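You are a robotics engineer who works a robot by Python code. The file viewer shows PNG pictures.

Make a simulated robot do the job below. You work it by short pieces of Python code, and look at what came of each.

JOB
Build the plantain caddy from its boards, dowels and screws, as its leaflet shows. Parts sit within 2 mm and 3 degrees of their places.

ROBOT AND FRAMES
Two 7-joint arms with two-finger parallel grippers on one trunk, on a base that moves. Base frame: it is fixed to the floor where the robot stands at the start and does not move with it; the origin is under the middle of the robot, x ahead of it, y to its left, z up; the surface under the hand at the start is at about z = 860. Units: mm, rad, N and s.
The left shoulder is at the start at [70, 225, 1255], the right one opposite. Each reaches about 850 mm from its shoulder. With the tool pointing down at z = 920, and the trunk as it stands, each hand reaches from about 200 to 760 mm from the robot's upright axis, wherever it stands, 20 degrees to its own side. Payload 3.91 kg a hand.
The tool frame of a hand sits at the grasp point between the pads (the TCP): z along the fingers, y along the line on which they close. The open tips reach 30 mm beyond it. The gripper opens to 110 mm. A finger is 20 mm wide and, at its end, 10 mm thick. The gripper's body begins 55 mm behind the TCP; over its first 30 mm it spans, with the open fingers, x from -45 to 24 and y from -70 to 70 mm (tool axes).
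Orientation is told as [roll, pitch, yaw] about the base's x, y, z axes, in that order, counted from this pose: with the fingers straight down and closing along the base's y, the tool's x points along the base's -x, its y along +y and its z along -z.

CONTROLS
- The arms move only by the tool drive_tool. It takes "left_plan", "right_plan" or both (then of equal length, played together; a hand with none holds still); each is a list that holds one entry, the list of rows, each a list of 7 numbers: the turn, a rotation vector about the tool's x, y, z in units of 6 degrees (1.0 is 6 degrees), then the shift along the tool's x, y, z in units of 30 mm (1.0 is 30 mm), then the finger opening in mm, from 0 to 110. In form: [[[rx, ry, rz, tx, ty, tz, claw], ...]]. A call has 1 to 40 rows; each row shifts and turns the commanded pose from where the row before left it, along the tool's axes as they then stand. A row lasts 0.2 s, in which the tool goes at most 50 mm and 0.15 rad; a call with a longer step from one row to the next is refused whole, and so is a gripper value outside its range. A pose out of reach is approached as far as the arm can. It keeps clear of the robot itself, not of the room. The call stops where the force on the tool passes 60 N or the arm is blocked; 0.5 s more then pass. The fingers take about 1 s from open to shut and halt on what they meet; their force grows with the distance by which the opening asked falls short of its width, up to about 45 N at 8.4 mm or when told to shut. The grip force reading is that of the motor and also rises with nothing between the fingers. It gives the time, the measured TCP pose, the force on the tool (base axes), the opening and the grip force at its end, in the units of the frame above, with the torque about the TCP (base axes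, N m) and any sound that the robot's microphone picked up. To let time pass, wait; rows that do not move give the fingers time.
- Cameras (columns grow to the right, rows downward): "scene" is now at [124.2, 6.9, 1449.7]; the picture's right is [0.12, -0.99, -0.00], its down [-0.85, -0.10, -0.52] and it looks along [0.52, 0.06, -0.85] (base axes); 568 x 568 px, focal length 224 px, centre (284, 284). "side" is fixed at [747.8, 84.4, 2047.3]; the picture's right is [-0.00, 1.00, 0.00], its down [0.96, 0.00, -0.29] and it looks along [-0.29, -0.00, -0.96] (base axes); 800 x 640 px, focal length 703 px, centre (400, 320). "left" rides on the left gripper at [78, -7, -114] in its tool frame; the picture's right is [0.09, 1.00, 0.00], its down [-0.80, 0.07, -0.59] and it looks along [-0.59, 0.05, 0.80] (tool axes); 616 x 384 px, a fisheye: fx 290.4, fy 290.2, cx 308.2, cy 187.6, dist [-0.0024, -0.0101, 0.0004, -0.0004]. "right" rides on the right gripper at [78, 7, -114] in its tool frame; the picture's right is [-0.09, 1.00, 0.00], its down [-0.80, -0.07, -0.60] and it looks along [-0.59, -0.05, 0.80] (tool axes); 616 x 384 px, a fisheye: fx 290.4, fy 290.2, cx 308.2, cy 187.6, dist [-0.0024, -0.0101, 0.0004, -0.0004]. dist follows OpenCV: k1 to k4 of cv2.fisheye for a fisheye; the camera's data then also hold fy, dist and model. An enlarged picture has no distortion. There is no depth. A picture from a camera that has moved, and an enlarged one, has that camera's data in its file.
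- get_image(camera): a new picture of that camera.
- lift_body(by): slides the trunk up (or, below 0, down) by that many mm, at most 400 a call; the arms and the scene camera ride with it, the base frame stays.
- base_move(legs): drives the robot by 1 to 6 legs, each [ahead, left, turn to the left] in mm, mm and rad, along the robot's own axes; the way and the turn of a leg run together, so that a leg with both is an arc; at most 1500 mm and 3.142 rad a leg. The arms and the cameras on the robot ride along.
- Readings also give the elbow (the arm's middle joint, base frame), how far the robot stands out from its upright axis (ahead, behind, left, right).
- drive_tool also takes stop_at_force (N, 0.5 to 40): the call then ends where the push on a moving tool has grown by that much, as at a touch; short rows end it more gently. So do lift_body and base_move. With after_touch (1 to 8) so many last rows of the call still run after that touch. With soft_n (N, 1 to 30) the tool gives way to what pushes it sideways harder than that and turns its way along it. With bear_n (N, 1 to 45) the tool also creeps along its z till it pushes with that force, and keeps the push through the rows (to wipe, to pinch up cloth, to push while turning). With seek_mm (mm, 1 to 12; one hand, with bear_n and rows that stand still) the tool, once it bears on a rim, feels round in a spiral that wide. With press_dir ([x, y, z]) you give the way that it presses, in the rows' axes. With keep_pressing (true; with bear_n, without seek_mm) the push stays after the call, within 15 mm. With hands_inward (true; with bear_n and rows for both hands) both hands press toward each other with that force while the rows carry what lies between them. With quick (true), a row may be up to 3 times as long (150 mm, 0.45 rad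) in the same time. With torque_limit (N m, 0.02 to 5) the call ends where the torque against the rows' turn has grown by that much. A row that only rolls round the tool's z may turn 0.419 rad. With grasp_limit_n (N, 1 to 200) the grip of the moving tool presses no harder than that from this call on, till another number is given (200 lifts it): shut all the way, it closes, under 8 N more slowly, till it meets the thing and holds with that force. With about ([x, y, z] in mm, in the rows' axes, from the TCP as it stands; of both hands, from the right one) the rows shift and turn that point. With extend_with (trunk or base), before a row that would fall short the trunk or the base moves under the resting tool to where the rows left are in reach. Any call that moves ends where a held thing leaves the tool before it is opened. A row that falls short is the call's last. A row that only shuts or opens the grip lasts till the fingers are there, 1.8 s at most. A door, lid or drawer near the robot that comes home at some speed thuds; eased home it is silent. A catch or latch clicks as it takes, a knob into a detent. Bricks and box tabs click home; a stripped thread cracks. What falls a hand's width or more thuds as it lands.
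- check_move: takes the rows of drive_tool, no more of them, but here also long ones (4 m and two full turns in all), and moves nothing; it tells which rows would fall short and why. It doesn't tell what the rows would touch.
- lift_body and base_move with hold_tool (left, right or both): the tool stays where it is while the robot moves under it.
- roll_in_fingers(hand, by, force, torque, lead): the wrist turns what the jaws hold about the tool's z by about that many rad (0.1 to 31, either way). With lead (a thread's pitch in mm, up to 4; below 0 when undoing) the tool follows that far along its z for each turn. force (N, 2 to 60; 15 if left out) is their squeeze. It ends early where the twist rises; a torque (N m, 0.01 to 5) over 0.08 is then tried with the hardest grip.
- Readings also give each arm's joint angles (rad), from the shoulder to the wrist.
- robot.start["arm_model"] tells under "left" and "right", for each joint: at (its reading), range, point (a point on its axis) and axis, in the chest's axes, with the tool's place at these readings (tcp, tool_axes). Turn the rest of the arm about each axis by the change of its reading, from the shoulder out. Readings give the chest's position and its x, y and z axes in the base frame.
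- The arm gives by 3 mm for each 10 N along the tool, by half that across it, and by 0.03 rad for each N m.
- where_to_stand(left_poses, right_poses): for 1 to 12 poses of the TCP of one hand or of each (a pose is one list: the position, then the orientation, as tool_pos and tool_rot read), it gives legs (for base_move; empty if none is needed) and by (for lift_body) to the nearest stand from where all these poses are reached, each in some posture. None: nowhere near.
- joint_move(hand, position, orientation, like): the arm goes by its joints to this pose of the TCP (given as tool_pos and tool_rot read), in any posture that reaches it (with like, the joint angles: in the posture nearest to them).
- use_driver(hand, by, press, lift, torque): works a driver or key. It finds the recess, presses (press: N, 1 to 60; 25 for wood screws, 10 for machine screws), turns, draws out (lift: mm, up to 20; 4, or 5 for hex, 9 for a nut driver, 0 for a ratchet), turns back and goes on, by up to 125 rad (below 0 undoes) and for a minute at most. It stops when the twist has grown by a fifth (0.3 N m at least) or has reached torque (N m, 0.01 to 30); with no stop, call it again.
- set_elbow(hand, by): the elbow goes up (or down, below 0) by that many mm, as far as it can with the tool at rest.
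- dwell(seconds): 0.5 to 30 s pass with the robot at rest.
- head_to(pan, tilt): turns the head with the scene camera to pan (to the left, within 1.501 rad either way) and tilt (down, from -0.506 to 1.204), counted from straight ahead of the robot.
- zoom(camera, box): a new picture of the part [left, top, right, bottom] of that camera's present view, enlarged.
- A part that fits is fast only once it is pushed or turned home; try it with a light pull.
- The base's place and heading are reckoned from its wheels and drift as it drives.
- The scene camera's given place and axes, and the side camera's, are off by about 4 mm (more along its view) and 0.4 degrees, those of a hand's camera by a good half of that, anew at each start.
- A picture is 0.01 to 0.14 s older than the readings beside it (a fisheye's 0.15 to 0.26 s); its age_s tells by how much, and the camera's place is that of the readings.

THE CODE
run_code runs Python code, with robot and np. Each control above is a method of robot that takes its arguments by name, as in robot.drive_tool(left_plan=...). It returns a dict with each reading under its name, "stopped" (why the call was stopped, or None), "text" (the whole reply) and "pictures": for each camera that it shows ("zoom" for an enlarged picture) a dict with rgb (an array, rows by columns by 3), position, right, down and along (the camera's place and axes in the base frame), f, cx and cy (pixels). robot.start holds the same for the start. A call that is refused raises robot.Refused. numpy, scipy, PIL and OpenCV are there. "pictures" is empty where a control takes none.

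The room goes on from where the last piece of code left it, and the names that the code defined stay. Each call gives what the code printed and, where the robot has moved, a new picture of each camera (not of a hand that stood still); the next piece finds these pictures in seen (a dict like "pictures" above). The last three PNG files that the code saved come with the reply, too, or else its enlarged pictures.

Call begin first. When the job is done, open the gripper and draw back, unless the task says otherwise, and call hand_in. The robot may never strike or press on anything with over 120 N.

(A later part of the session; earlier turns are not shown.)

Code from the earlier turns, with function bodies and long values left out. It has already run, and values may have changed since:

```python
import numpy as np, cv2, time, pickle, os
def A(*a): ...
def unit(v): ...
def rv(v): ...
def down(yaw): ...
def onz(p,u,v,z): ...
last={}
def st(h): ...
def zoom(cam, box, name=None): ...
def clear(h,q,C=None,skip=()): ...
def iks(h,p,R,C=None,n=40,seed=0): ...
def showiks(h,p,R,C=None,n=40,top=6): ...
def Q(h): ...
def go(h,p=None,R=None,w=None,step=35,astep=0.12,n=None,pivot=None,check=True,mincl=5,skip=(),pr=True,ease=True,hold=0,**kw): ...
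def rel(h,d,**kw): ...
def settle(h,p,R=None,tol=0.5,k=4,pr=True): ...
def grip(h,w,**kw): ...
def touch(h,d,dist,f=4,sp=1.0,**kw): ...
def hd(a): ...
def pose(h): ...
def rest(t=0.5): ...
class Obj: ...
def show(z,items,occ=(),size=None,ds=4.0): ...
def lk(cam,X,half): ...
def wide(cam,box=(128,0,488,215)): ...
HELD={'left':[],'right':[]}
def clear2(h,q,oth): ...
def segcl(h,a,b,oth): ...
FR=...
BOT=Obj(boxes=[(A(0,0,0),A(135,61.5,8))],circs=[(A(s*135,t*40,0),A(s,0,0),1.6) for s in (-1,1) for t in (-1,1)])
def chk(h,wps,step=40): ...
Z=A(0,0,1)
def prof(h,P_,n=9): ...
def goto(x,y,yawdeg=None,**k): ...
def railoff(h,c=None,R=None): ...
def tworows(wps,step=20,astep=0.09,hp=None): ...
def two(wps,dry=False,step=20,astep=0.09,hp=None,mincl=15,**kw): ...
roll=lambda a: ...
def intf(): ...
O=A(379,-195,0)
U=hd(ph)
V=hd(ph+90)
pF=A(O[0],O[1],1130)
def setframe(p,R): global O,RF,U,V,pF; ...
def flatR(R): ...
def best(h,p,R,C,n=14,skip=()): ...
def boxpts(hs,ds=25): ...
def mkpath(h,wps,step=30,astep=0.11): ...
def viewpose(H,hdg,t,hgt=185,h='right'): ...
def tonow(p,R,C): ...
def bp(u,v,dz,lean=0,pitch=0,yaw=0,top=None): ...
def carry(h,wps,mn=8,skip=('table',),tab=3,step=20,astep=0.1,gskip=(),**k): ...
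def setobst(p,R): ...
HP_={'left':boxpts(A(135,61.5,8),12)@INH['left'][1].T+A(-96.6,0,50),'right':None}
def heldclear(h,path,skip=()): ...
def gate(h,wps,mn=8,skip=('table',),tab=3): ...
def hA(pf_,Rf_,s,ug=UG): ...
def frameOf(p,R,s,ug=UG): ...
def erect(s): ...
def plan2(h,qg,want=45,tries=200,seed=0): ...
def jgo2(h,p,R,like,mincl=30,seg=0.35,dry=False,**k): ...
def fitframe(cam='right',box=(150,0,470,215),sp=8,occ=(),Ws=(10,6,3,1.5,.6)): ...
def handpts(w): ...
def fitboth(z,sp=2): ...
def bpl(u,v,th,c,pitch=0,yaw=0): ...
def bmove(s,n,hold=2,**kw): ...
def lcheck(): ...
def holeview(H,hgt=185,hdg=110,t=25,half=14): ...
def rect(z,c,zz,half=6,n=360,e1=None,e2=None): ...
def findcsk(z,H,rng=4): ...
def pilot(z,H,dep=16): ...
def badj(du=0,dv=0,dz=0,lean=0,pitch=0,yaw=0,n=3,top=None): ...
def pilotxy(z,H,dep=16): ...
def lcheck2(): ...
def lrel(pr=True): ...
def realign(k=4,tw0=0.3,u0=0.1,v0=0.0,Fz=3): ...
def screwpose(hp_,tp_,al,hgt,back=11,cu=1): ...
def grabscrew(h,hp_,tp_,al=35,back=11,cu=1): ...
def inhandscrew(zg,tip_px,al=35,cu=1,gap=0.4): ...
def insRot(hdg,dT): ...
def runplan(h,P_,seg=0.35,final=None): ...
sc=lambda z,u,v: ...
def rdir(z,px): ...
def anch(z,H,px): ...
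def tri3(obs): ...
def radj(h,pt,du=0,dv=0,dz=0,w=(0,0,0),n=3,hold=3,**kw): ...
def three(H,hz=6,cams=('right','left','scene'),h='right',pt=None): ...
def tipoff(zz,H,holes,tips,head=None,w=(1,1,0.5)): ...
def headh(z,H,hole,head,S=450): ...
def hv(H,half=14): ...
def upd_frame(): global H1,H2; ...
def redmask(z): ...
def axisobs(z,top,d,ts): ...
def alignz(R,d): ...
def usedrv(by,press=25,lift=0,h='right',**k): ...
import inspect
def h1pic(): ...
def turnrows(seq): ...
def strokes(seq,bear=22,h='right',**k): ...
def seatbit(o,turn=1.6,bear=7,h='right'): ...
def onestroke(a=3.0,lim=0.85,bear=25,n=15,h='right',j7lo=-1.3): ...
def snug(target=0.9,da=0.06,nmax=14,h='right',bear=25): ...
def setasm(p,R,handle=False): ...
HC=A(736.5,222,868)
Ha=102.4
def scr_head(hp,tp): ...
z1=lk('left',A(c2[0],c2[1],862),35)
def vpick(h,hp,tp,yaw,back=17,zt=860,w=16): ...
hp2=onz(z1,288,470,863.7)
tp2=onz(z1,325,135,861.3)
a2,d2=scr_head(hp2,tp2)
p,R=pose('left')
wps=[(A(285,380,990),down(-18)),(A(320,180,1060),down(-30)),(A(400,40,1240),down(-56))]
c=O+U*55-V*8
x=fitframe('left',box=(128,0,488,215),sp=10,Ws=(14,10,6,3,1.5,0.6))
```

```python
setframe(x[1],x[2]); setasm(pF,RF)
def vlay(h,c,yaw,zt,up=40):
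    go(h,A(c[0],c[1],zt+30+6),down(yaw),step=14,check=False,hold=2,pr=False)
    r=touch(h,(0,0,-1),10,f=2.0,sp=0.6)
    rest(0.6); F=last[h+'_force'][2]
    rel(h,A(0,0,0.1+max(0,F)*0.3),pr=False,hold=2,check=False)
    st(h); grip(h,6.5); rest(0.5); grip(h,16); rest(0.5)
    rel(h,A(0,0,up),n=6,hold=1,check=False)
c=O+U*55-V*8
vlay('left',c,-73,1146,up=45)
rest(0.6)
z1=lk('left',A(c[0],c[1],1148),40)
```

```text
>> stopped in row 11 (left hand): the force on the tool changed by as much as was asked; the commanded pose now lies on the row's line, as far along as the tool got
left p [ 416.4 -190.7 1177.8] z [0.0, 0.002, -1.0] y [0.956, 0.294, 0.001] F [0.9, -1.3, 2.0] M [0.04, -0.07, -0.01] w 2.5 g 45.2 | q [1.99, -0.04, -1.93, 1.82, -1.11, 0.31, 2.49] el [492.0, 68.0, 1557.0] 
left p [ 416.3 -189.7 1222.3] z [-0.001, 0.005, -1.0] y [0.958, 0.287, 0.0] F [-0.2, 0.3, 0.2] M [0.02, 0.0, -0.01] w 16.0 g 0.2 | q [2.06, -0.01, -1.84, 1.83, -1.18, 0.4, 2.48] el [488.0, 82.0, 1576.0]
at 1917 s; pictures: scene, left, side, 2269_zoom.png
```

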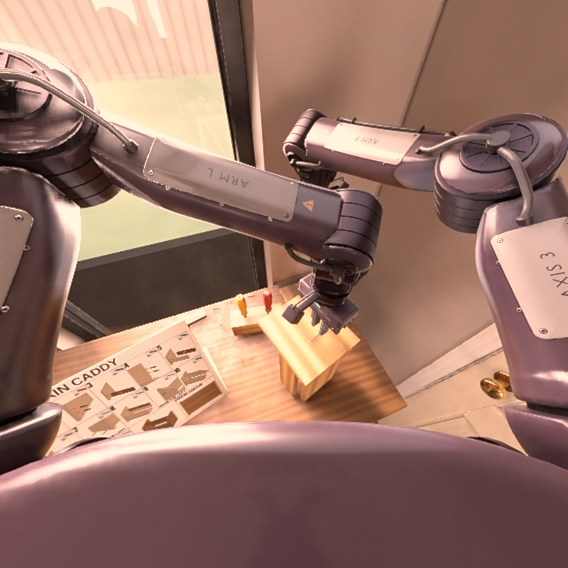

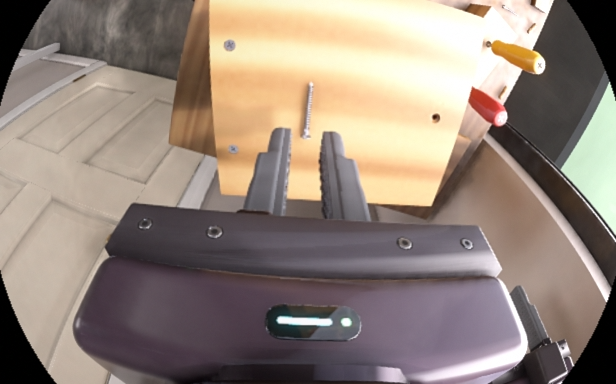

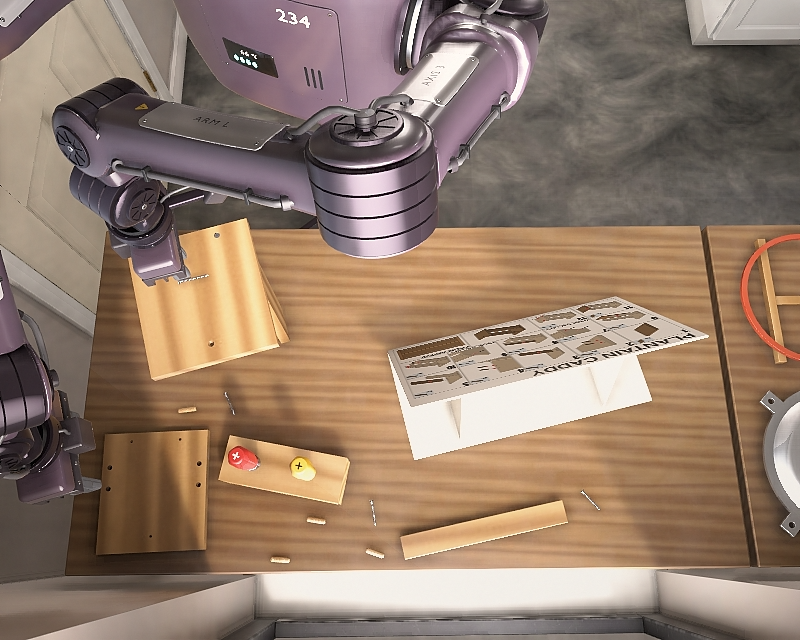

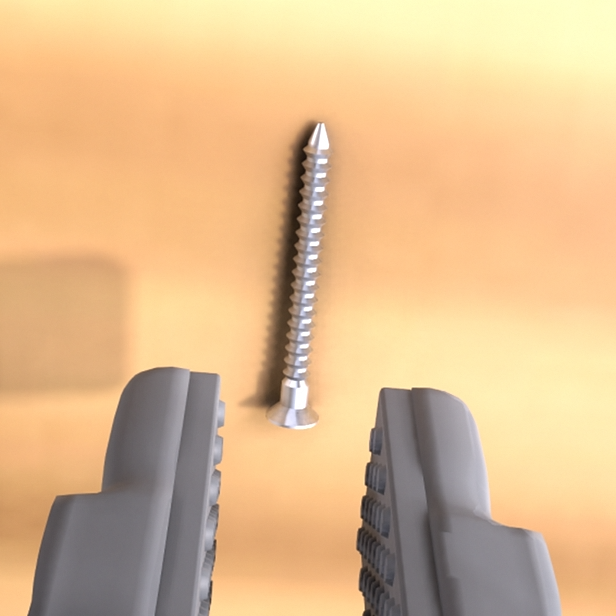

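```python
SA_h=onz(z1,293,417,1149.7); SA_t=onz(z1,321,122,1147.3); print(SA_h,SA_t)
HP_['left']=handpts(60)
g=HC+hd(Ha)*35
wps=[(A(416,-190,1262),down(-73)),(A(540,40,1262),down(-76)),(A(g[0],g[1],1200),down(Ha+180))]
chk('left',wps)
carry('left',wps,step=30,w=60)
print(clear('left',Q('left')))
chk('left',[(A(g[0],g[1],1010),down(Ha+180))]); chk('left',[(A(g[0],g[1],895),down(Ha+180))])
```

```text
[ 422.48 -205.18 1149.7 ] [ 411.05 -166.13 1147.3 ]
16 every row is in reach {'ok': True, 'cl': (20, 'wallF15'), 'sc': 74, 'mg': 0.11}
gate ([(20, 'wallF'), (53, 'A'), (69, 'botb')], 1170)
left p [ 727.8  257.1 1200. ] z [-0.002, -0.005, -1.0] y [0.976, 0.216, -0.003] F [0.6, -0.2, 0.2] M [0.01, 0.0, -0.01] w 59.7 g 0.2 | q [2.2, 1.01, -2.43, 1.45, -1.3, 0.35, 0.9] el [461.0, 372.0, 1528.0] 
(24, 'wallF15')
5 every row is in reach {'ok': True, 'cl': (20, 'wallF15'), 'sc': 245, 'mg': 0.12}
8 every row is in reach {'ok': True, 'cl': (20, 'wallF15'), 'sc': 213, 'mg': 0.12}
at 1924 s; pictures: scene, left, side
```

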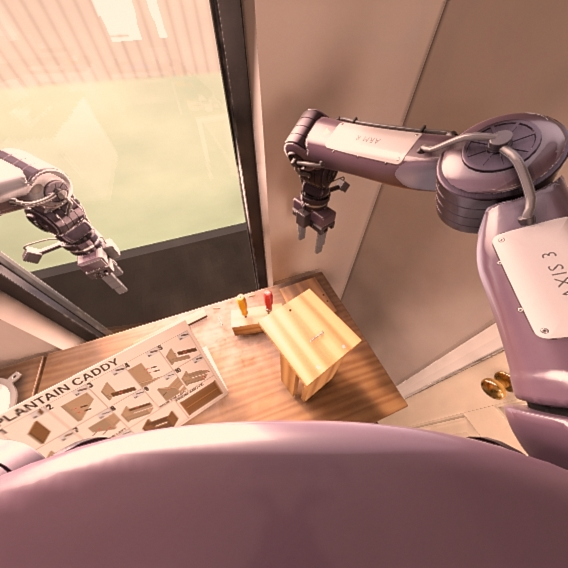

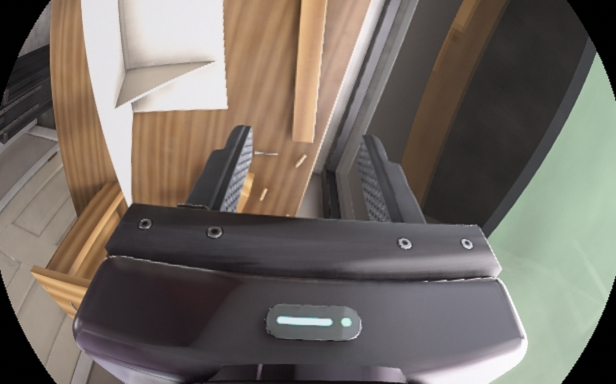

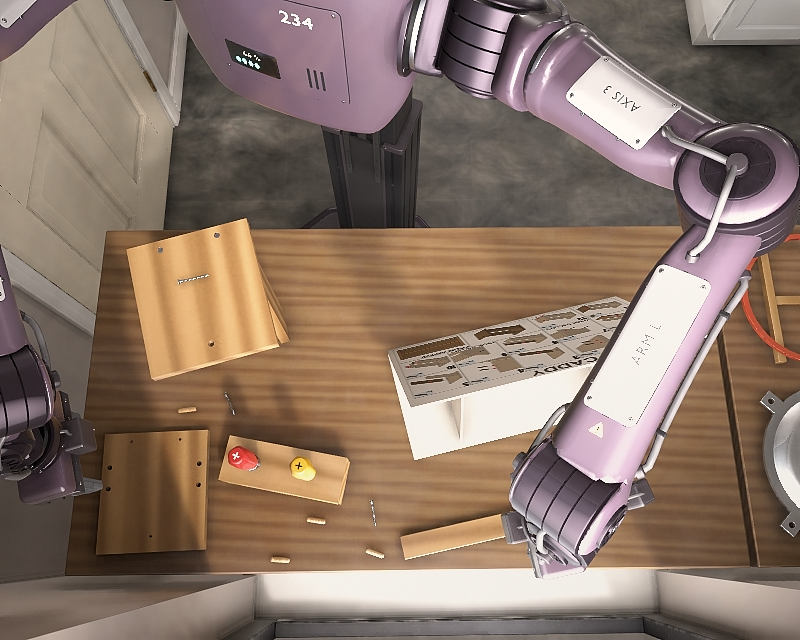

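```python
print(BOT if len(str(BOT))<600 else str(BOT)[:600])
go('left',A(g[0],g[1],1030),down(Ha+180),w=60,step=25,hold=1)
rest(0.7)
print(clear('left',Q('left'),skip=('wallF',)))
zw=wide('left')
zs2=zoom('side',(380,470,600,580))
```

```text
<Obj object at 0x7f518f029bf0>
left p [ 729.8  256.1 1030.3] z [0.004, 0.003, -1.0] y [0.977, 0.215, 0.005] F [0.4, 0.5, -0.1] M [-0.01, 0.0, 0.03] w 59.7 g 0.0 | q [1.64, 0.99, -2.2, 1.28, -1.03, 0.18, 0.89] el [492.0, 360.0, 1437.0] 
(94, 'leaf16')
at 1927 s; pictures: scene, left, side, 2284_zoom.png, 2285_zoom.png
```

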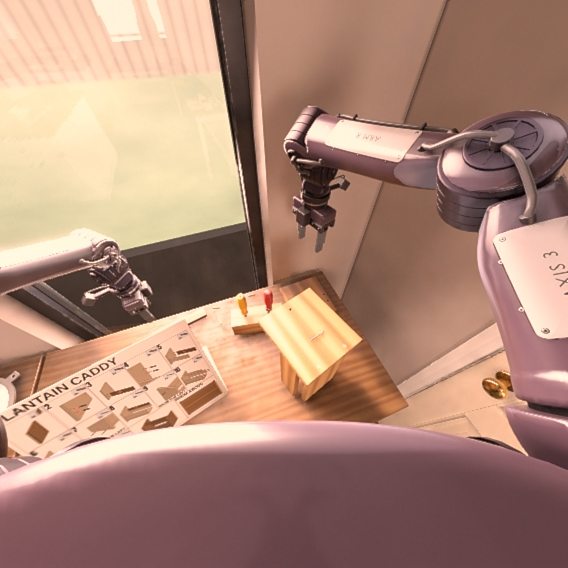

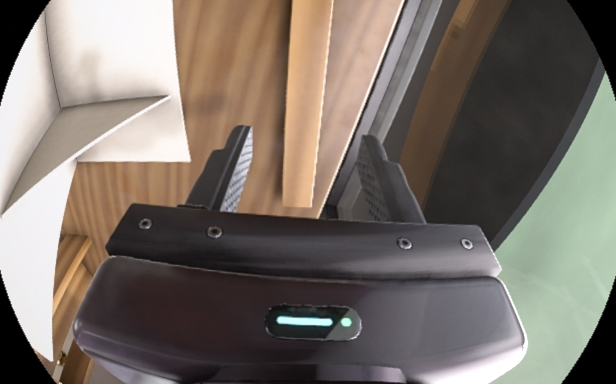

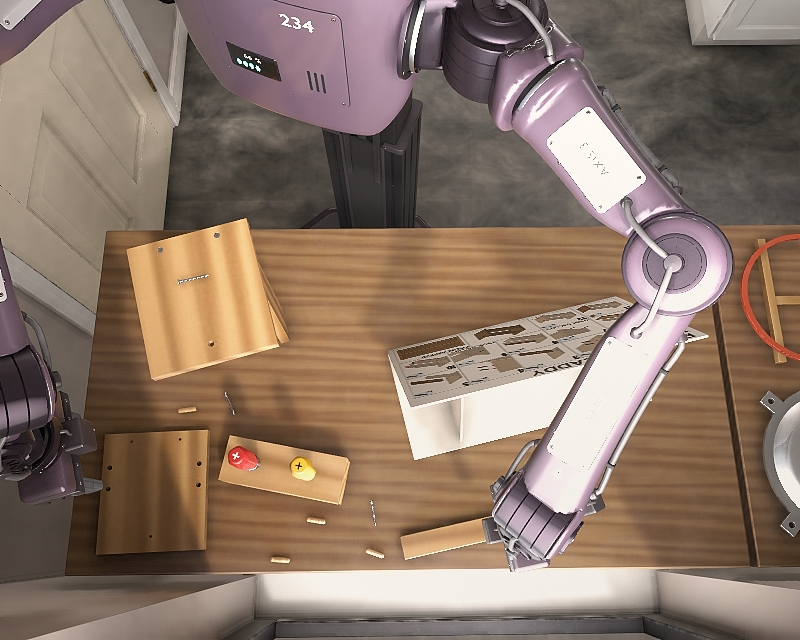

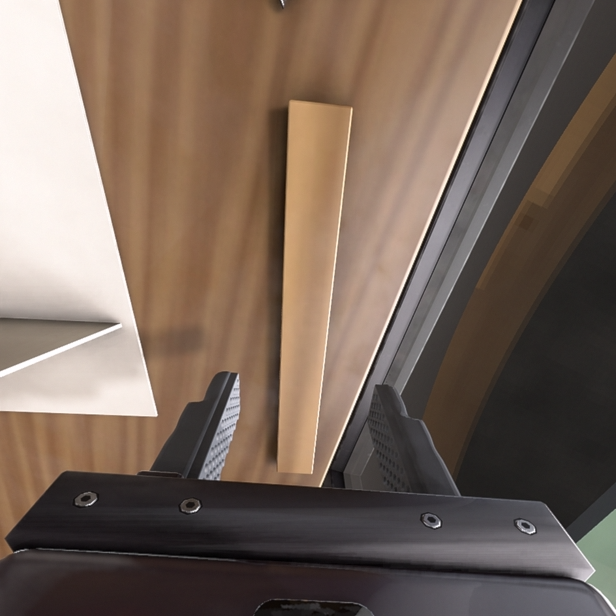

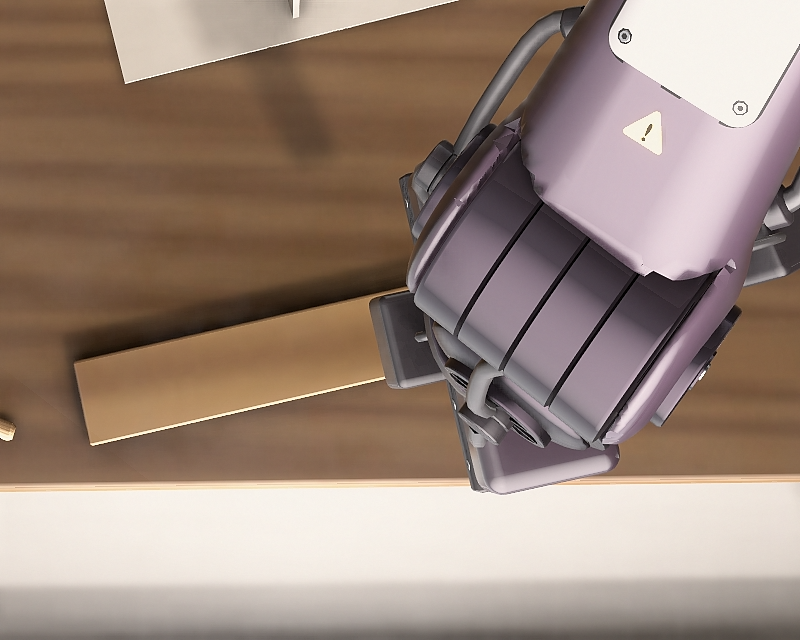

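```python
cs=np.array([onz(zw,*px,876) for px in [(289,100),(352,107),(313,474),(277,472)]])
print(cs.round(1))
print('w',np.linalg.norm(cs[0]-cs[1]),np.linalg.norm(cs[2]-cs[3]),'L',np.linalg.norm((cs[0]+cs[1]-cs[2]-cs[3])/2))
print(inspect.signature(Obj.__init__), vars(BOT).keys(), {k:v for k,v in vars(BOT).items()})
```

```text
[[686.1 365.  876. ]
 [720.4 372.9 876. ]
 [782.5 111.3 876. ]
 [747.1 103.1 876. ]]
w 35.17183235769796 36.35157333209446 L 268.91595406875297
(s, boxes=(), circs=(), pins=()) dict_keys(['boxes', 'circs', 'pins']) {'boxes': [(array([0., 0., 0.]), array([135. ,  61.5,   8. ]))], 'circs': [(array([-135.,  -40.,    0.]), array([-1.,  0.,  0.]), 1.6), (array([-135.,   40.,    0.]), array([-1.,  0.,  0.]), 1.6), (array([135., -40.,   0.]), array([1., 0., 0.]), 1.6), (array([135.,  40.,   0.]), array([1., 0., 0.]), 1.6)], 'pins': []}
at 1927 s; pictures: none, as the robot has not moved
```

```python
HAND=Obj(boxes=[(A(0,0,0),A(135,17.5,8))],circs=[(A(135,0,0),A(1,0,0),1.5),(A(-135,0,0),A(-1,0,0),1.5)])
e1=(cs[0]+cs[1])/2; e0=(cs[2]+cs[3])/2
dH=unit(e1-e0); Ha=np.degrees(np.arctan2(dH[1],dH[0])); HC=(e0+e1)/2; HC[2]=868
g=HC+dH*35; print(Ha,HC,g)
go('left',A(g[0],g[1],930),down(Ha+180),w=56,step=20,hold=2,mincl=10)
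print(clear('left',Q('left'),skip=('wallF','table')))
settle('left',A(g[0],g[1],915),down(Ha+180))
rest(0.5)
zw=wide('left')
```

```text
103.22006884350932 [734.02 238.07 868.  ] [726.01 272.14 868.  ]
left p [727.3 272.4 928.5] z [-0.002, 0.001, -1.0] y [0.974, 0.226, -0.002] F [0.0, -0.5, 0.1] M [-0.01, 0.0, 0.01] w 55.7 g 0.1 | q [1.31, 0.87, -2.11, 1.0, -0.84, 0.22, 0.83] el [502.0, 328.0, 1377.0] 
(75, 'leafb16')
left p [725.7 272.8 914.2] z [-0.003, -0.003, -1.0] y [0.974, 0.228, -0.004] F [-0.1, -0.9, -0.2] M [-0.02, -0.01, 0.01] w 55.7 g 0.0 | q [1.27, 0.84, -2.1, 0.95, -0.82, 0.23, 0.83] el [504.0, 325.0, 1369.0]
at 1933 s; pictures: scene, left, side, 2294_zoom.png
```

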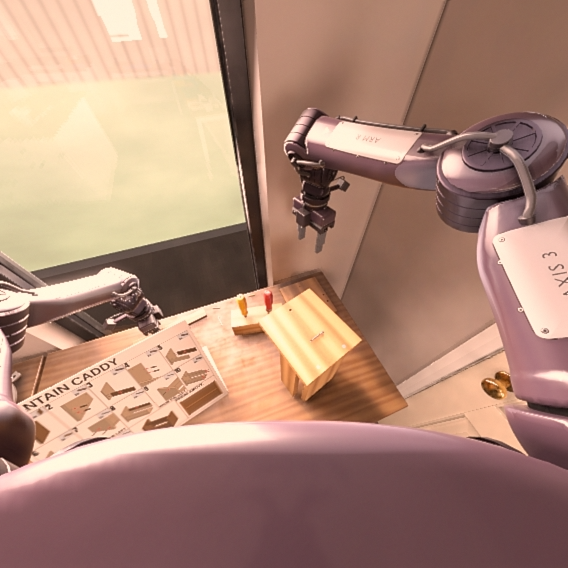

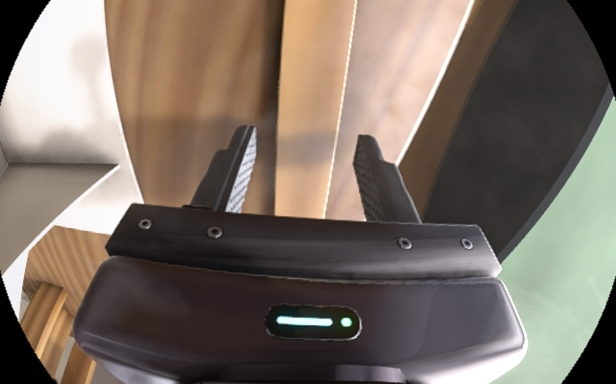

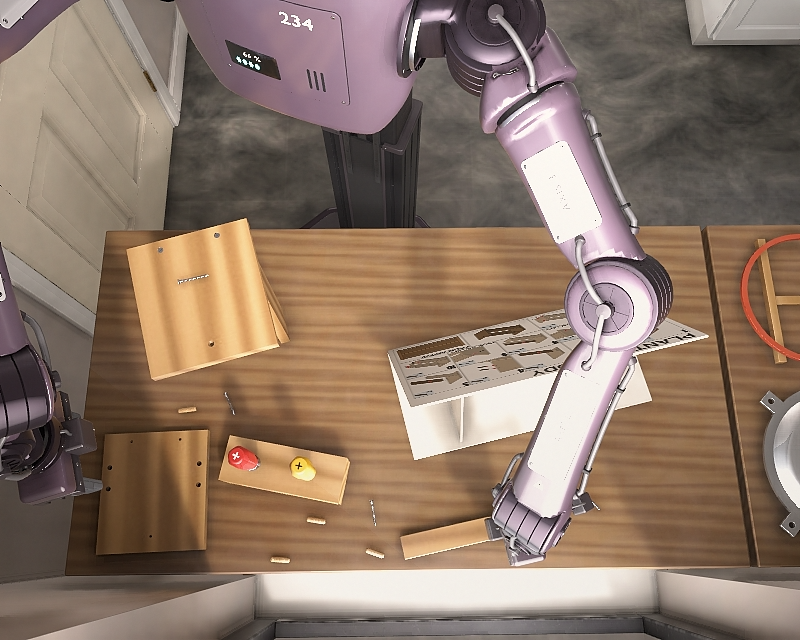

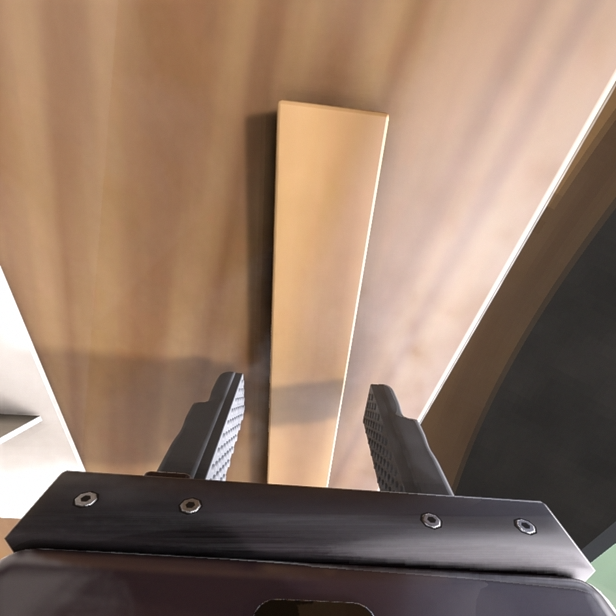

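```python
cs2=np.array([onz(zw,*px,876) for px in [(279,100),(389,114),(329,485),(268,483)]]); print(cs2.round(1), np.linalg.norm(cs2[0]-cs2[1]))
p,R=pose('left'); print([ (R.T@(c_-p)).round(1) for c_ in cs2])
go('left',A(g[0],g[1],893.5),down(Ha+180),w=56,n=7,hold=2,check=False,stop_at_force=4)
grip('left',0); st('left')
pG,RG=pose('left')
rel('left',A(0,0,40),n=8,hold=2,check=False)
rest(0.5)
zw=wide('left')
```

```text
[[686.3 365.1 876. ]
 [720.5 373.  876. ]
 [757.4 217.5 876. ]
 [722.9 207.7 876. ]] 35.07918561752608
[array([ 99.4, -16.7,  37.5]), array([99.2, 18.4, 37.3]), array([-60.5,  18.8,  37.6]), array([-62.2, -17. ,  37.8])]
left p [726.9 272.8 894.3] z [0.007, 0.002, -1.0] y [0.973, 0.229, 0.007] F [0.2, -0.5, -0.5] M [0.02, 0.01, 0.03] w 55.7 g 0.0 | q [1.21, 0.79, -2.1, 0.87, -0.77, 0.25, 0.83] el [504.0, 311.0, 1350.0] 
left p [727.  273.1 894. ] z [0.004, 0.001, -1.0] y [0.973, 0.231, 0.004] F [0.7, -1.1, 1.3] M [0.06, -0.02, 0.03] w 35.8 g 44.5 | q [1.21, 0.79, -2.1, 0.87, -0.78, 0.25, 0.82] el [504.0, 311.0, 1350.0] 
left p [727.3 273.2 934. ] z [0.002, 0.003, -1.0] y [0.973, 0.229, 0.003] F [-0.8, 0.0, -0.1] M [0.06, 0.03, 0.01] w 35.8 g 44.6 | q [1.34, 0.88, -2.13, 1.03, -0.84, 0.21, 0.85] el [500.0, 332.0, 1380.0]
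at 1939 s; pictures: scene, left, side, 2300_zoom.png
```

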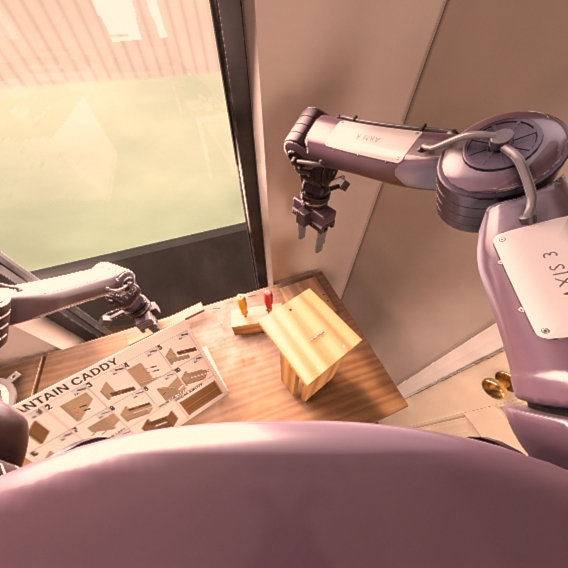

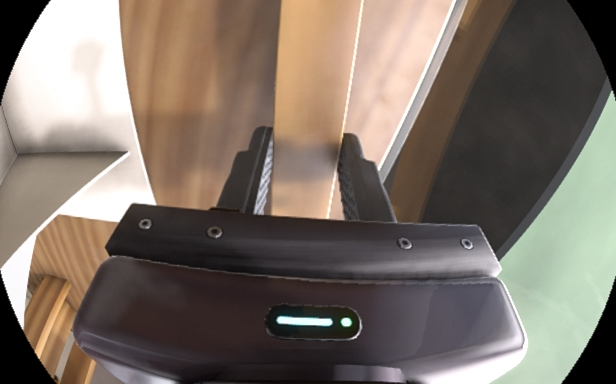

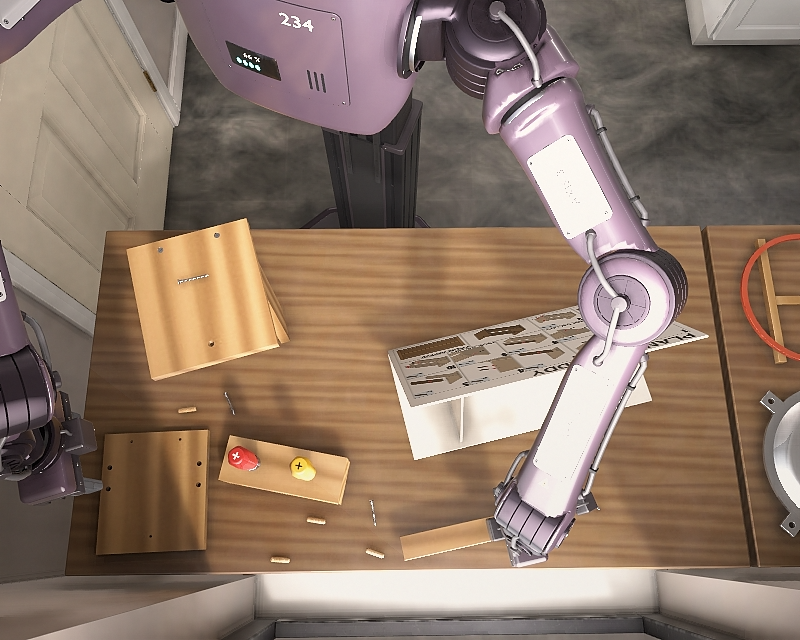

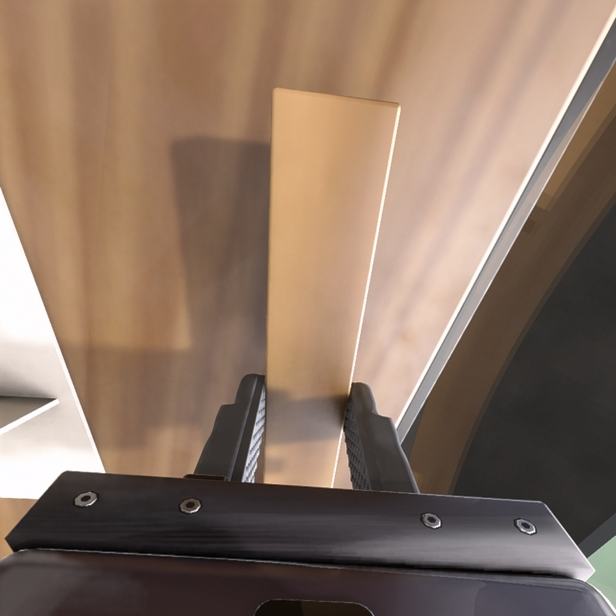

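```python
HAND=Obj(boxes=[(A(0,0,0),A(135,18,8))],circs=[(A(135,0,0),A(1,0,0),1.5),(A(-135,0,0),A(-1,0,0),1.5)])
HTc=A(-35.6,0,26); HTR=np.eye(3)
def sethand():
    HP_['left']=np.vstack([handpts(36),boxpts(A(135,18,8),ds=9)@HTR.T+HTc])
    HELD['left']=[(HTc+HTR@A(x_,0,0),20) for x_ in np.linspace(-120,120,9)]
sethand()
ph=np.degrees(np.arctan2(U[1],U[0])); print(ph)
def hpose(u=152,v=0,ztop=1130,lean=0,tw=0,pitch=0):
    # handle top-face centre at (u,v,ztop); lean>0: foot toward +v ; pitch>0: foot toward +u
    Rh=np.column_stack([Z,np.cross(-V,Z),-V])
    Rh=rv(Z*np.radians(tw))@rv(-V*np.radians(pitch))@rv(U*np.radians(lean))@Rh
    top=O+U*u+V*v+Z*ztop
    c=top-Rh[:,0]*135
    R_=Rh@HTR.T
    return c-R_@HTc,R_
print(rv(A(0,0,0.1)).round(3))
for le in (0,14):
    pp,RR=hpose(lean=le); print(le,pp.round(1),RR.round(2), (pp+RR@(HTc+A(-135,0,0))-O)@np.column_stack([U,V,Z]))
    showiks('left',pp,RR,top=6)
```

```text
17.28556686398942
[[ 0.99 -0.1   0.  ]
 [ 0.1   0.99  0.  ]
 [ 0.    0.    1.  ]]
0 [ 499.1 -129.  1030.6] [[ 0.   -0.95  0.3 ]
 [ 0.   -0.3  -0.95]
 [ 1.    0.    0.  ]] [152.   0. 860.]
  q [0.88, 0.61, -2.26, 1.57, 1.08, 0.09, -2.13] mg 0.30 el [477.0, 280.0, 1264.0] (3, 'rail-115') 141
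  q [0.99, 0.51, -2.47, 1.54, 1.23, -0.03, -2.04] mg 0.10 el [495.0, 249.0, 1276.0] (2, 'rail-115') 135
  q [-0.2, 0.48, -0.57, 1.68, -0.26, 0.39, -2.96] mg 0.04 el [254.0, 325.0, 1168.0] (2, 'rail-115') 143
  q [0.67, 0.72, -1.94, 1.62, 0.86, 0.22, -2.26] mg 0.61 el [443.0, 316.0, 1245.0] (2, 'rail-115') 145
  q [0.17, 0.73, -1.21, 1.68, 0.34, 0.38, -2.58] mg 0.42 el [354.0, 351.0, 1205.0] (2, 'rail-115') 146
  q [-0.03, 0.65, -0.89, 1.69, 0.07, 0.41, -2.75] mg 0.25 el [307.0, 348.0, 1187.0] (2, 'rail-115') 145
14 [ 492.2 -106.7 1039.8] [[ 0.07 -0.95  0.29]
 [-0.23 -0.3  -0.93]
 [ 0.97  0.   -0.24]] [152.    65.32 868.02]
  q [0.9, 0.86, -2.11, 1.87, 0.69, -0.04, -2.26] mg 0.46 el [468.0, 342.0, 1298.0] (22, 'rail-115') 128
  q [0.42, 0.93, -1.49, 1.9, 0.36, 0.05, -2.46] mg 0.54 el [399.0, 379.0, 1258.0] (22, 'rail-115') 126
  q [0.21, 0.9, -1.21, 1.91, 0.22, 0.07, -2.56] mg 0.45 el [366.0, 386.0, 1240.0] (22, 'rail-115') 125
  q [0.68, 0.92, -1.82, 1.89, 0.53, 0.01, -2.36] mg 0.62 el [436.0, 364.0, 1279.0] (22, 'rail-115') 127
  q [0.0, 0.83, -0.94, 1.91, 0.05, 0.08, -2.66] mg 0.34 el [328.0, 385.0, 1221.0] (22, 'rail-115') 125
  q [-0.15, 0.73, -0.71, 1.91, -0.12, 0.08, -2.76] mg 0.24 el [290.0, 376.0, 1203.0] (22, 'rail-115') 124
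at 1939 s; pictures: none, as the robot has not moved
```

```python
p,R=pose('left')
wps=[(A(722,272,1100),R),(A(700,260,1260),R),(A(600,220,1290),R)]
chk('left',wps)
carry('left',wps,step=25,mn=12)
pU,RU=A(500,60,1330),hpose(lean=0)[1]
showiks('left',pU,RU,top=8)
```

```text
13 left hand would fall short: row 12, 13 (row 12: joint 3, 5 at its end (1 is at the shoulder); short by 28.0 mm and 0.0 rad; another posture of the arm reaches the last pose; with extend_with the robot looks for a place from which the rows are in reach) {'ok': False, 'cl': (23, 'wallF15'), 'sc': 206, 'mg': 0.02}
gate ([(22, 'wallF'), (73, 'leafb'), (99, 'leaf')], 906)
Traceback (most recent call last):
  File "code274", line 4, in <module>
    carry('left',wps,step=25,mn=12)
    ~~~~~^^^^^^^^^^^^^^^^^^^^^^^^^^
  File "code138", line 18, in carry
    r=go(h,p,R,step=step,astep=astep,pr=False,skip=gskip,**k); assert not r['stopped'] and 'thud' not in r['text'],r['text']
RuntimeError: left hand would fall short: row 4, 5, 6 (row 4: joint 3, 5 at its end (1 is at the shoulder); short by 21.0 mm and 0.0 rad; another posture of the arm reaches the last pose; with extend_with the robot looks for a place from which the rows are in reach){'ok': False, 'cl': (60, 'wallF15'), 'sc': 207, 'mg': 0.02}
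at 1944 s; pictures: scene, left, side
```

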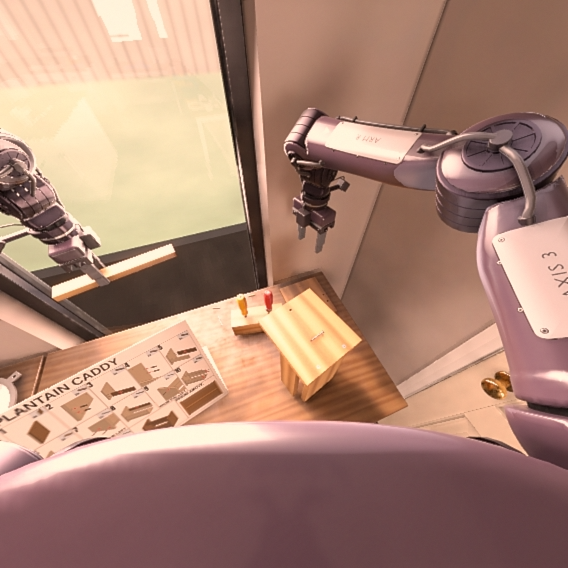

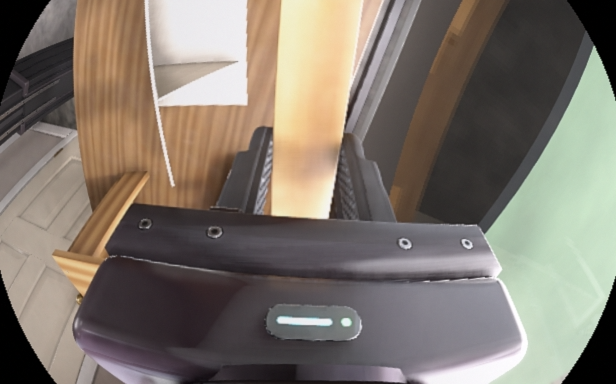

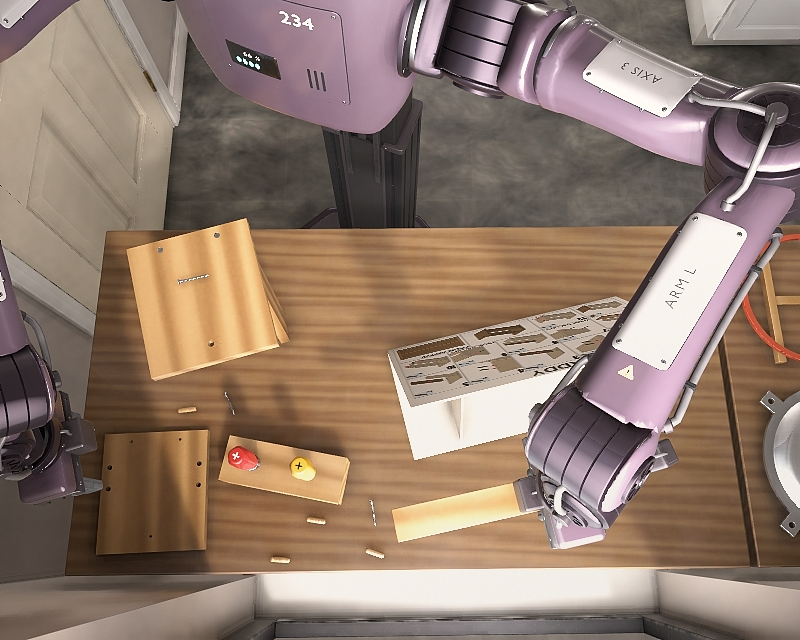

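```python
st('left')
pU,RU=A(500,40,1340),hpose(lean=0)[1]
showiks('left',pU,RU,top=8)
pU2,RU2=A(500,40,1340),hpose(lean=25)[1]
showiks('left',pU2,RU2,top=8)
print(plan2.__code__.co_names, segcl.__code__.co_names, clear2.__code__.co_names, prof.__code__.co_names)
```

```text
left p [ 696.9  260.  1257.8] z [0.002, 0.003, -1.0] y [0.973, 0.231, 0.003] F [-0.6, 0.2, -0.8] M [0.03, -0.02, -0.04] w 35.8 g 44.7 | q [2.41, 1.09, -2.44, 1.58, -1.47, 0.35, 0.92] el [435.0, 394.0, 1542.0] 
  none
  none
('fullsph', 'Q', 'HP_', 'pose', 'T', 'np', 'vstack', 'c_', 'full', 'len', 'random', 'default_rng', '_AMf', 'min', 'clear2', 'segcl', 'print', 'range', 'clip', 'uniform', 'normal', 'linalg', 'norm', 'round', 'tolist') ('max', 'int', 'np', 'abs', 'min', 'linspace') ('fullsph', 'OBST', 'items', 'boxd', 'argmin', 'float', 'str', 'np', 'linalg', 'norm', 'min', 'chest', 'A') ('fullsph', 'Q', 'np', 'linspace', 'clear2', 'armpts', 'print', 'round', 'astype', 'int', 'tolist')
at 1944 s; pictures: none, as the robot has not moved
```

```python
for pp in [A(520,-20,1340),A(560,-20,1330),A(520,-60,1350),A(560,40,1330),A(600,60,1330),A(490,-30,1250)]:
    for le in (0,20,40):
        RR=hpose(lean=le)[1]
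        sols=iks('left',pp,RR,n=20)
        out=[]
        for s in sols:
            q=s if np.ndim(s[0])==0 and len(s)==7 else None
            out.append(s)
        print(pp,le,len(sols), end=' ')
        if sols: print(sols[0])
        else: print()
```

```text
[ 520.  -20. 1340.] 0 2 [-0.1   0.03  0.51  2.48 -1.43 -0.05 -2.3 ]
[ 520.  -20. 1340.] 20 0 
[ 520.  -20. 1340.] 40 1 [ 0.7   1.02 -0.19  2.48 -1.41 -0.03 -1.35]
[ 560.  -20. 1330.] 0 9 [ 2.08  1.61 -2.55  2.4   0.25  0.18 -1.93]
[ 560.  -20. 1330.] 20 6 [ 2.48  1.62 -2.55  2.44 -0.35  0.06 -1.67]
[ 560.  -20. 1330.] 40 7 [ 2.68  1.27 -2.52  2.39 -0.59  0.14 -1.32]
[ 520.  -60. 1350.] 0 3 [-0.03 -0.05  0.37  2.47 -1.42 -0.23 -2.32]
[ 520.  -60. 1350.] 20 0 
[ 520.  -60. 1350.] 40 5 [ 2.72  1.07 -2.46  2.47 -0.5   0.07 -1.06]
[ 560.   40. 1330.] 0 9 [ 2.28  2.05 -2.52  2.4  -0.22  0.39 -2.03]
[ 560.   40. 1330.] 20 9 [ 2.62  2.03 -2.46  2.43 -0.78  0.22 -1.84]
[ 560.   40. 1330.] 40 8 [ 0.2   1.31  0.21  2.39 -1.16  0.18 -1.58]
[ 600.   60. 1330.] 0 8 [ 2.3   1.96 -2.51  2.26 -0.16  0.48 -1.97]
[ 600.   60. 1330.] 20 10 [ 2.63  1.95 -2.47  2.29 -0.74  0.31 -1.88]
[ 600.   60. 1330.] 40 9 [ 0.24  1.35  0.13  2.24 -1.13  0.24 -1.7 ]
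[ 490.  -30. 1250.] 0 7 [ 1.58  1.43 -2.54  2.43  0.62  0.16 -2.25]
[ 490.  -30. 1250.] 20 0 
[ 490.  -30. 1250.] 40 0
at 1944 s; pictures: none, as the robot has not moved
```

```python
pU,RU=A(610,30,1345),hpose(lean=10)[1]
showiks('left',pU,RU,top=8)
P_=jgo2('left',pU,RU,[1.5,1.7,-1.7,2.25,-0.5,0.3,-1.9],mincl=30,want=50,dry=True)
```

```text
q [-0.16, 0.95, 0.38, 2.25, -0.82, 0.23, -1.99] mg 0.26 el [318.0, 429.0, 1269.0] (161, 'leaf6') 174
  q [-0.36, 1.17, 0.43, 2.27, -0.54, 0.29, -1.91] mg 0.24 el [316.0, 463.0, 1329.0] (165, 'wallF16') 174
  q [0.01, 1.96, -0.44, 2.28, 0.39, 0.31, -1.59] mg 0.24 el [354.0, 452.0, 1543.0] (165, 'wallF16') 174
  q [-0.62, 1.32, 0.58, 2.28, -0.34, 0.31, -1.84] mg 0.24 el [318.0, 477.0, 1375.0] (165, 'wallF16') 174
  q [1.95, 1.72, -2.09, 2.28, -0.16, 0.32, -1.78] mg 0.23 el [323.0, 482.0, 1419.0] (165, 'wallF16') 174
  q [1.58, 1.7, -1.75, 2.28, -0.1, 0.33, -1.76] mg 0.23 el [326.0, 482.0, 1434.0] (165, 'wallF16') 174
  q [1.29, 1.7, -1.48, 2.28, -0.05, 0.33, -1.74] mg 0.23 el [328.0, 481.0, 1444.0] (165, 'wallF16') 174
  q [0.62, 1.74, -0.88, 2.28, 0.08, 0.33, -1.7] mg 0.23 el [334.0, 477.0, 1474.0] (165, 'wallF16') 174
plan (57.683705002732495, 'wallF15') cap 50 [[1.96, 1.44, -2.04, 2.13, -0.58, 0.33, -0.59], [1.55, 1.7, -1.73, 2.28, -0.09, 0.33, -1.76]]
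   [692, 263, 1261] el [436, 401, 1540] 58 wallF15
   [687, 195, 1227] el [434, 414, 1513] 68 wallF15
   [670, 127, 1217] el [426, 427, 1488] 71 wallF34
   [644, 68, 1230] el [412, 440, 1467] 77 wallF34
   [612, 20, 1263] el [394, 453, 1451] 82 A27
   [612, 20, 1263] el [394, 453, 1451] 82 A27
   [610, 15, 1281] el [379, 461, 1441] 74 A26
   [610, 15, 1301] el [362, 469, 1435] 70 A26
   [610, 21, 1323] el [345, 476, 1433] 66 leaf26
   [610, 30, 1345] el [326, 482, 1435] 69 leaf26
at 1944 s; pictures: none, as the robot has not moved
```

```python
jgo2('left',pU,RU,[1.5,1.7,-1.7,2.25,-0.5,0.3,-1.9],mincl=30,want=50)
rest(0.6)
zw=wide('left')
```

```text
plan (57.683705002732495, 'wallF15') cap 50 [[1.96, 1.44, -2.04, 2.13, -0.58, 0.33, -0.59], [1.55, 1.7, -1.73, 2.28, -0.09, 0.33, -1.76]]
left p [ 610.    29.9 1343.7] z [0.294, -0.94, -0.175] y [-0.954, -0.298, -0.001] F [-0.2, -0.6, -0.8] M [0.02, 0.01, 0.0] w 35.8 g 44.9 | q [1.7, 1.72, -1.89, 2.29, -0.1, 0.33, -1.79] el [318.0, 480.0, 1436.0]
at 1951 s; pictures: scene, left, side, 2315_zoom.png
```

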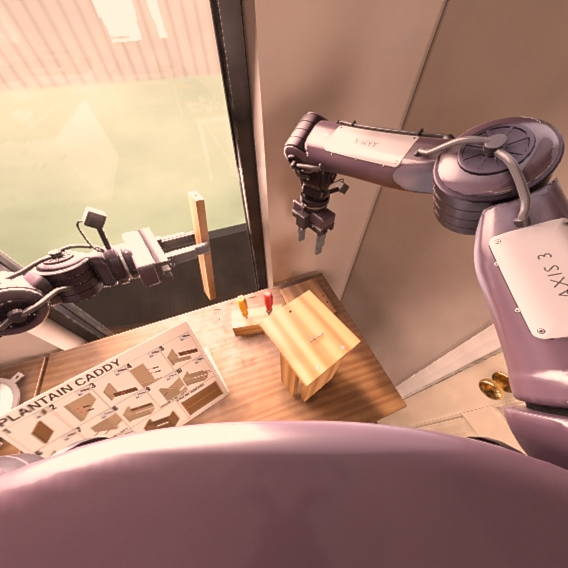

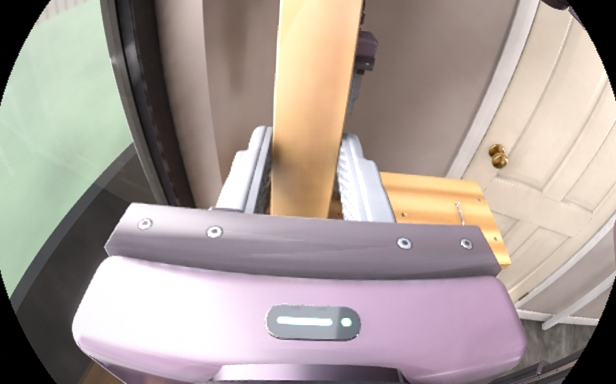

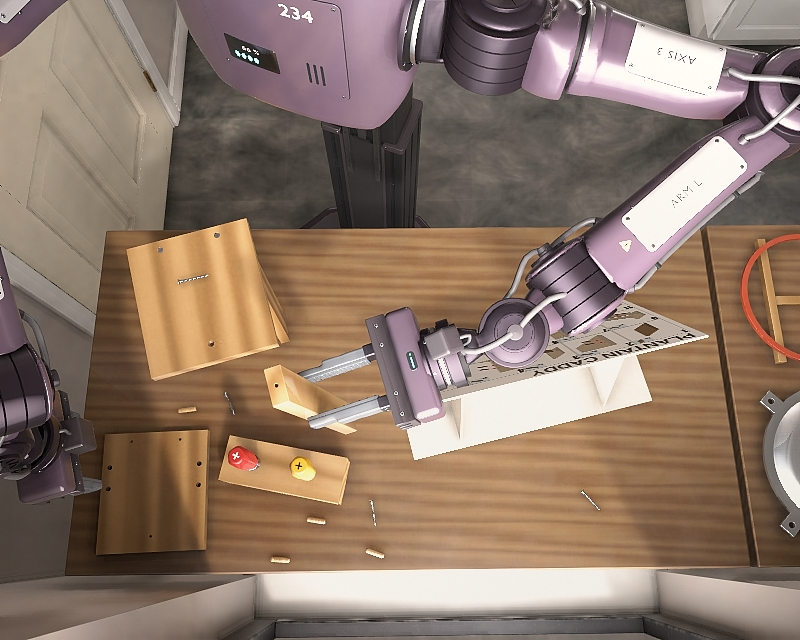

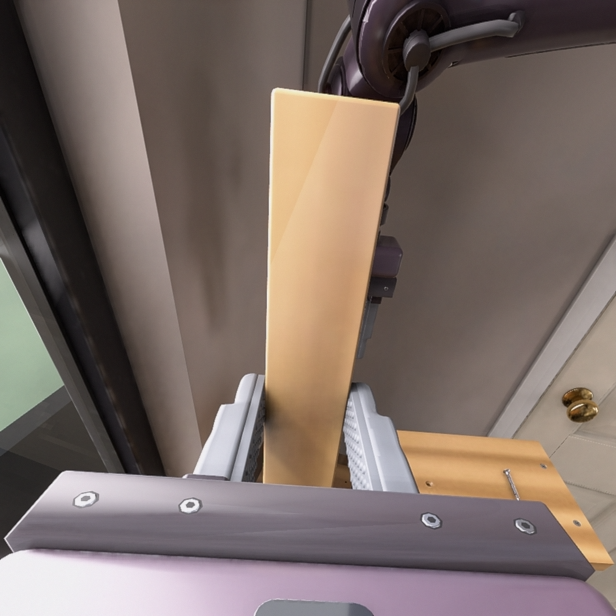

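```python
p,R=pose('left'); top=p+R@(HTc+A(135,0,0))
zt_=lk('side',top,28)
zsn=lk('scene',p+R@HTc,150)
wps=[hpose(u=230,v=135,ztop=1370,lean=6),hpose(u=170,v=130,ztop=1270,lean=5),hpose(u=135,v=125,ztop=1190,lean=8),hpose(u=130,v=115,ztop=1140,lean=13)]
for w_ in wps: print(w_[0].round(0))
chk('left',wps); print(gate('left',wps))
```

```text
[ 530.   33. 1274.]
[ 475.    9. 1173.]
[ 442.   -2. 1095.]
[ 437.   -5. 1049.]
11 every row is in reach {'ok': True, 'cl': (47, 'leaf16'), 'sc': 73, 'mg': 0.07}
([(22, 'A'), (35, 'rail-1'), (38, 'leaf')], 875)
at 1951 s; pictures: scene, side, 2317_zoom.png, 2319_zoom.png
```

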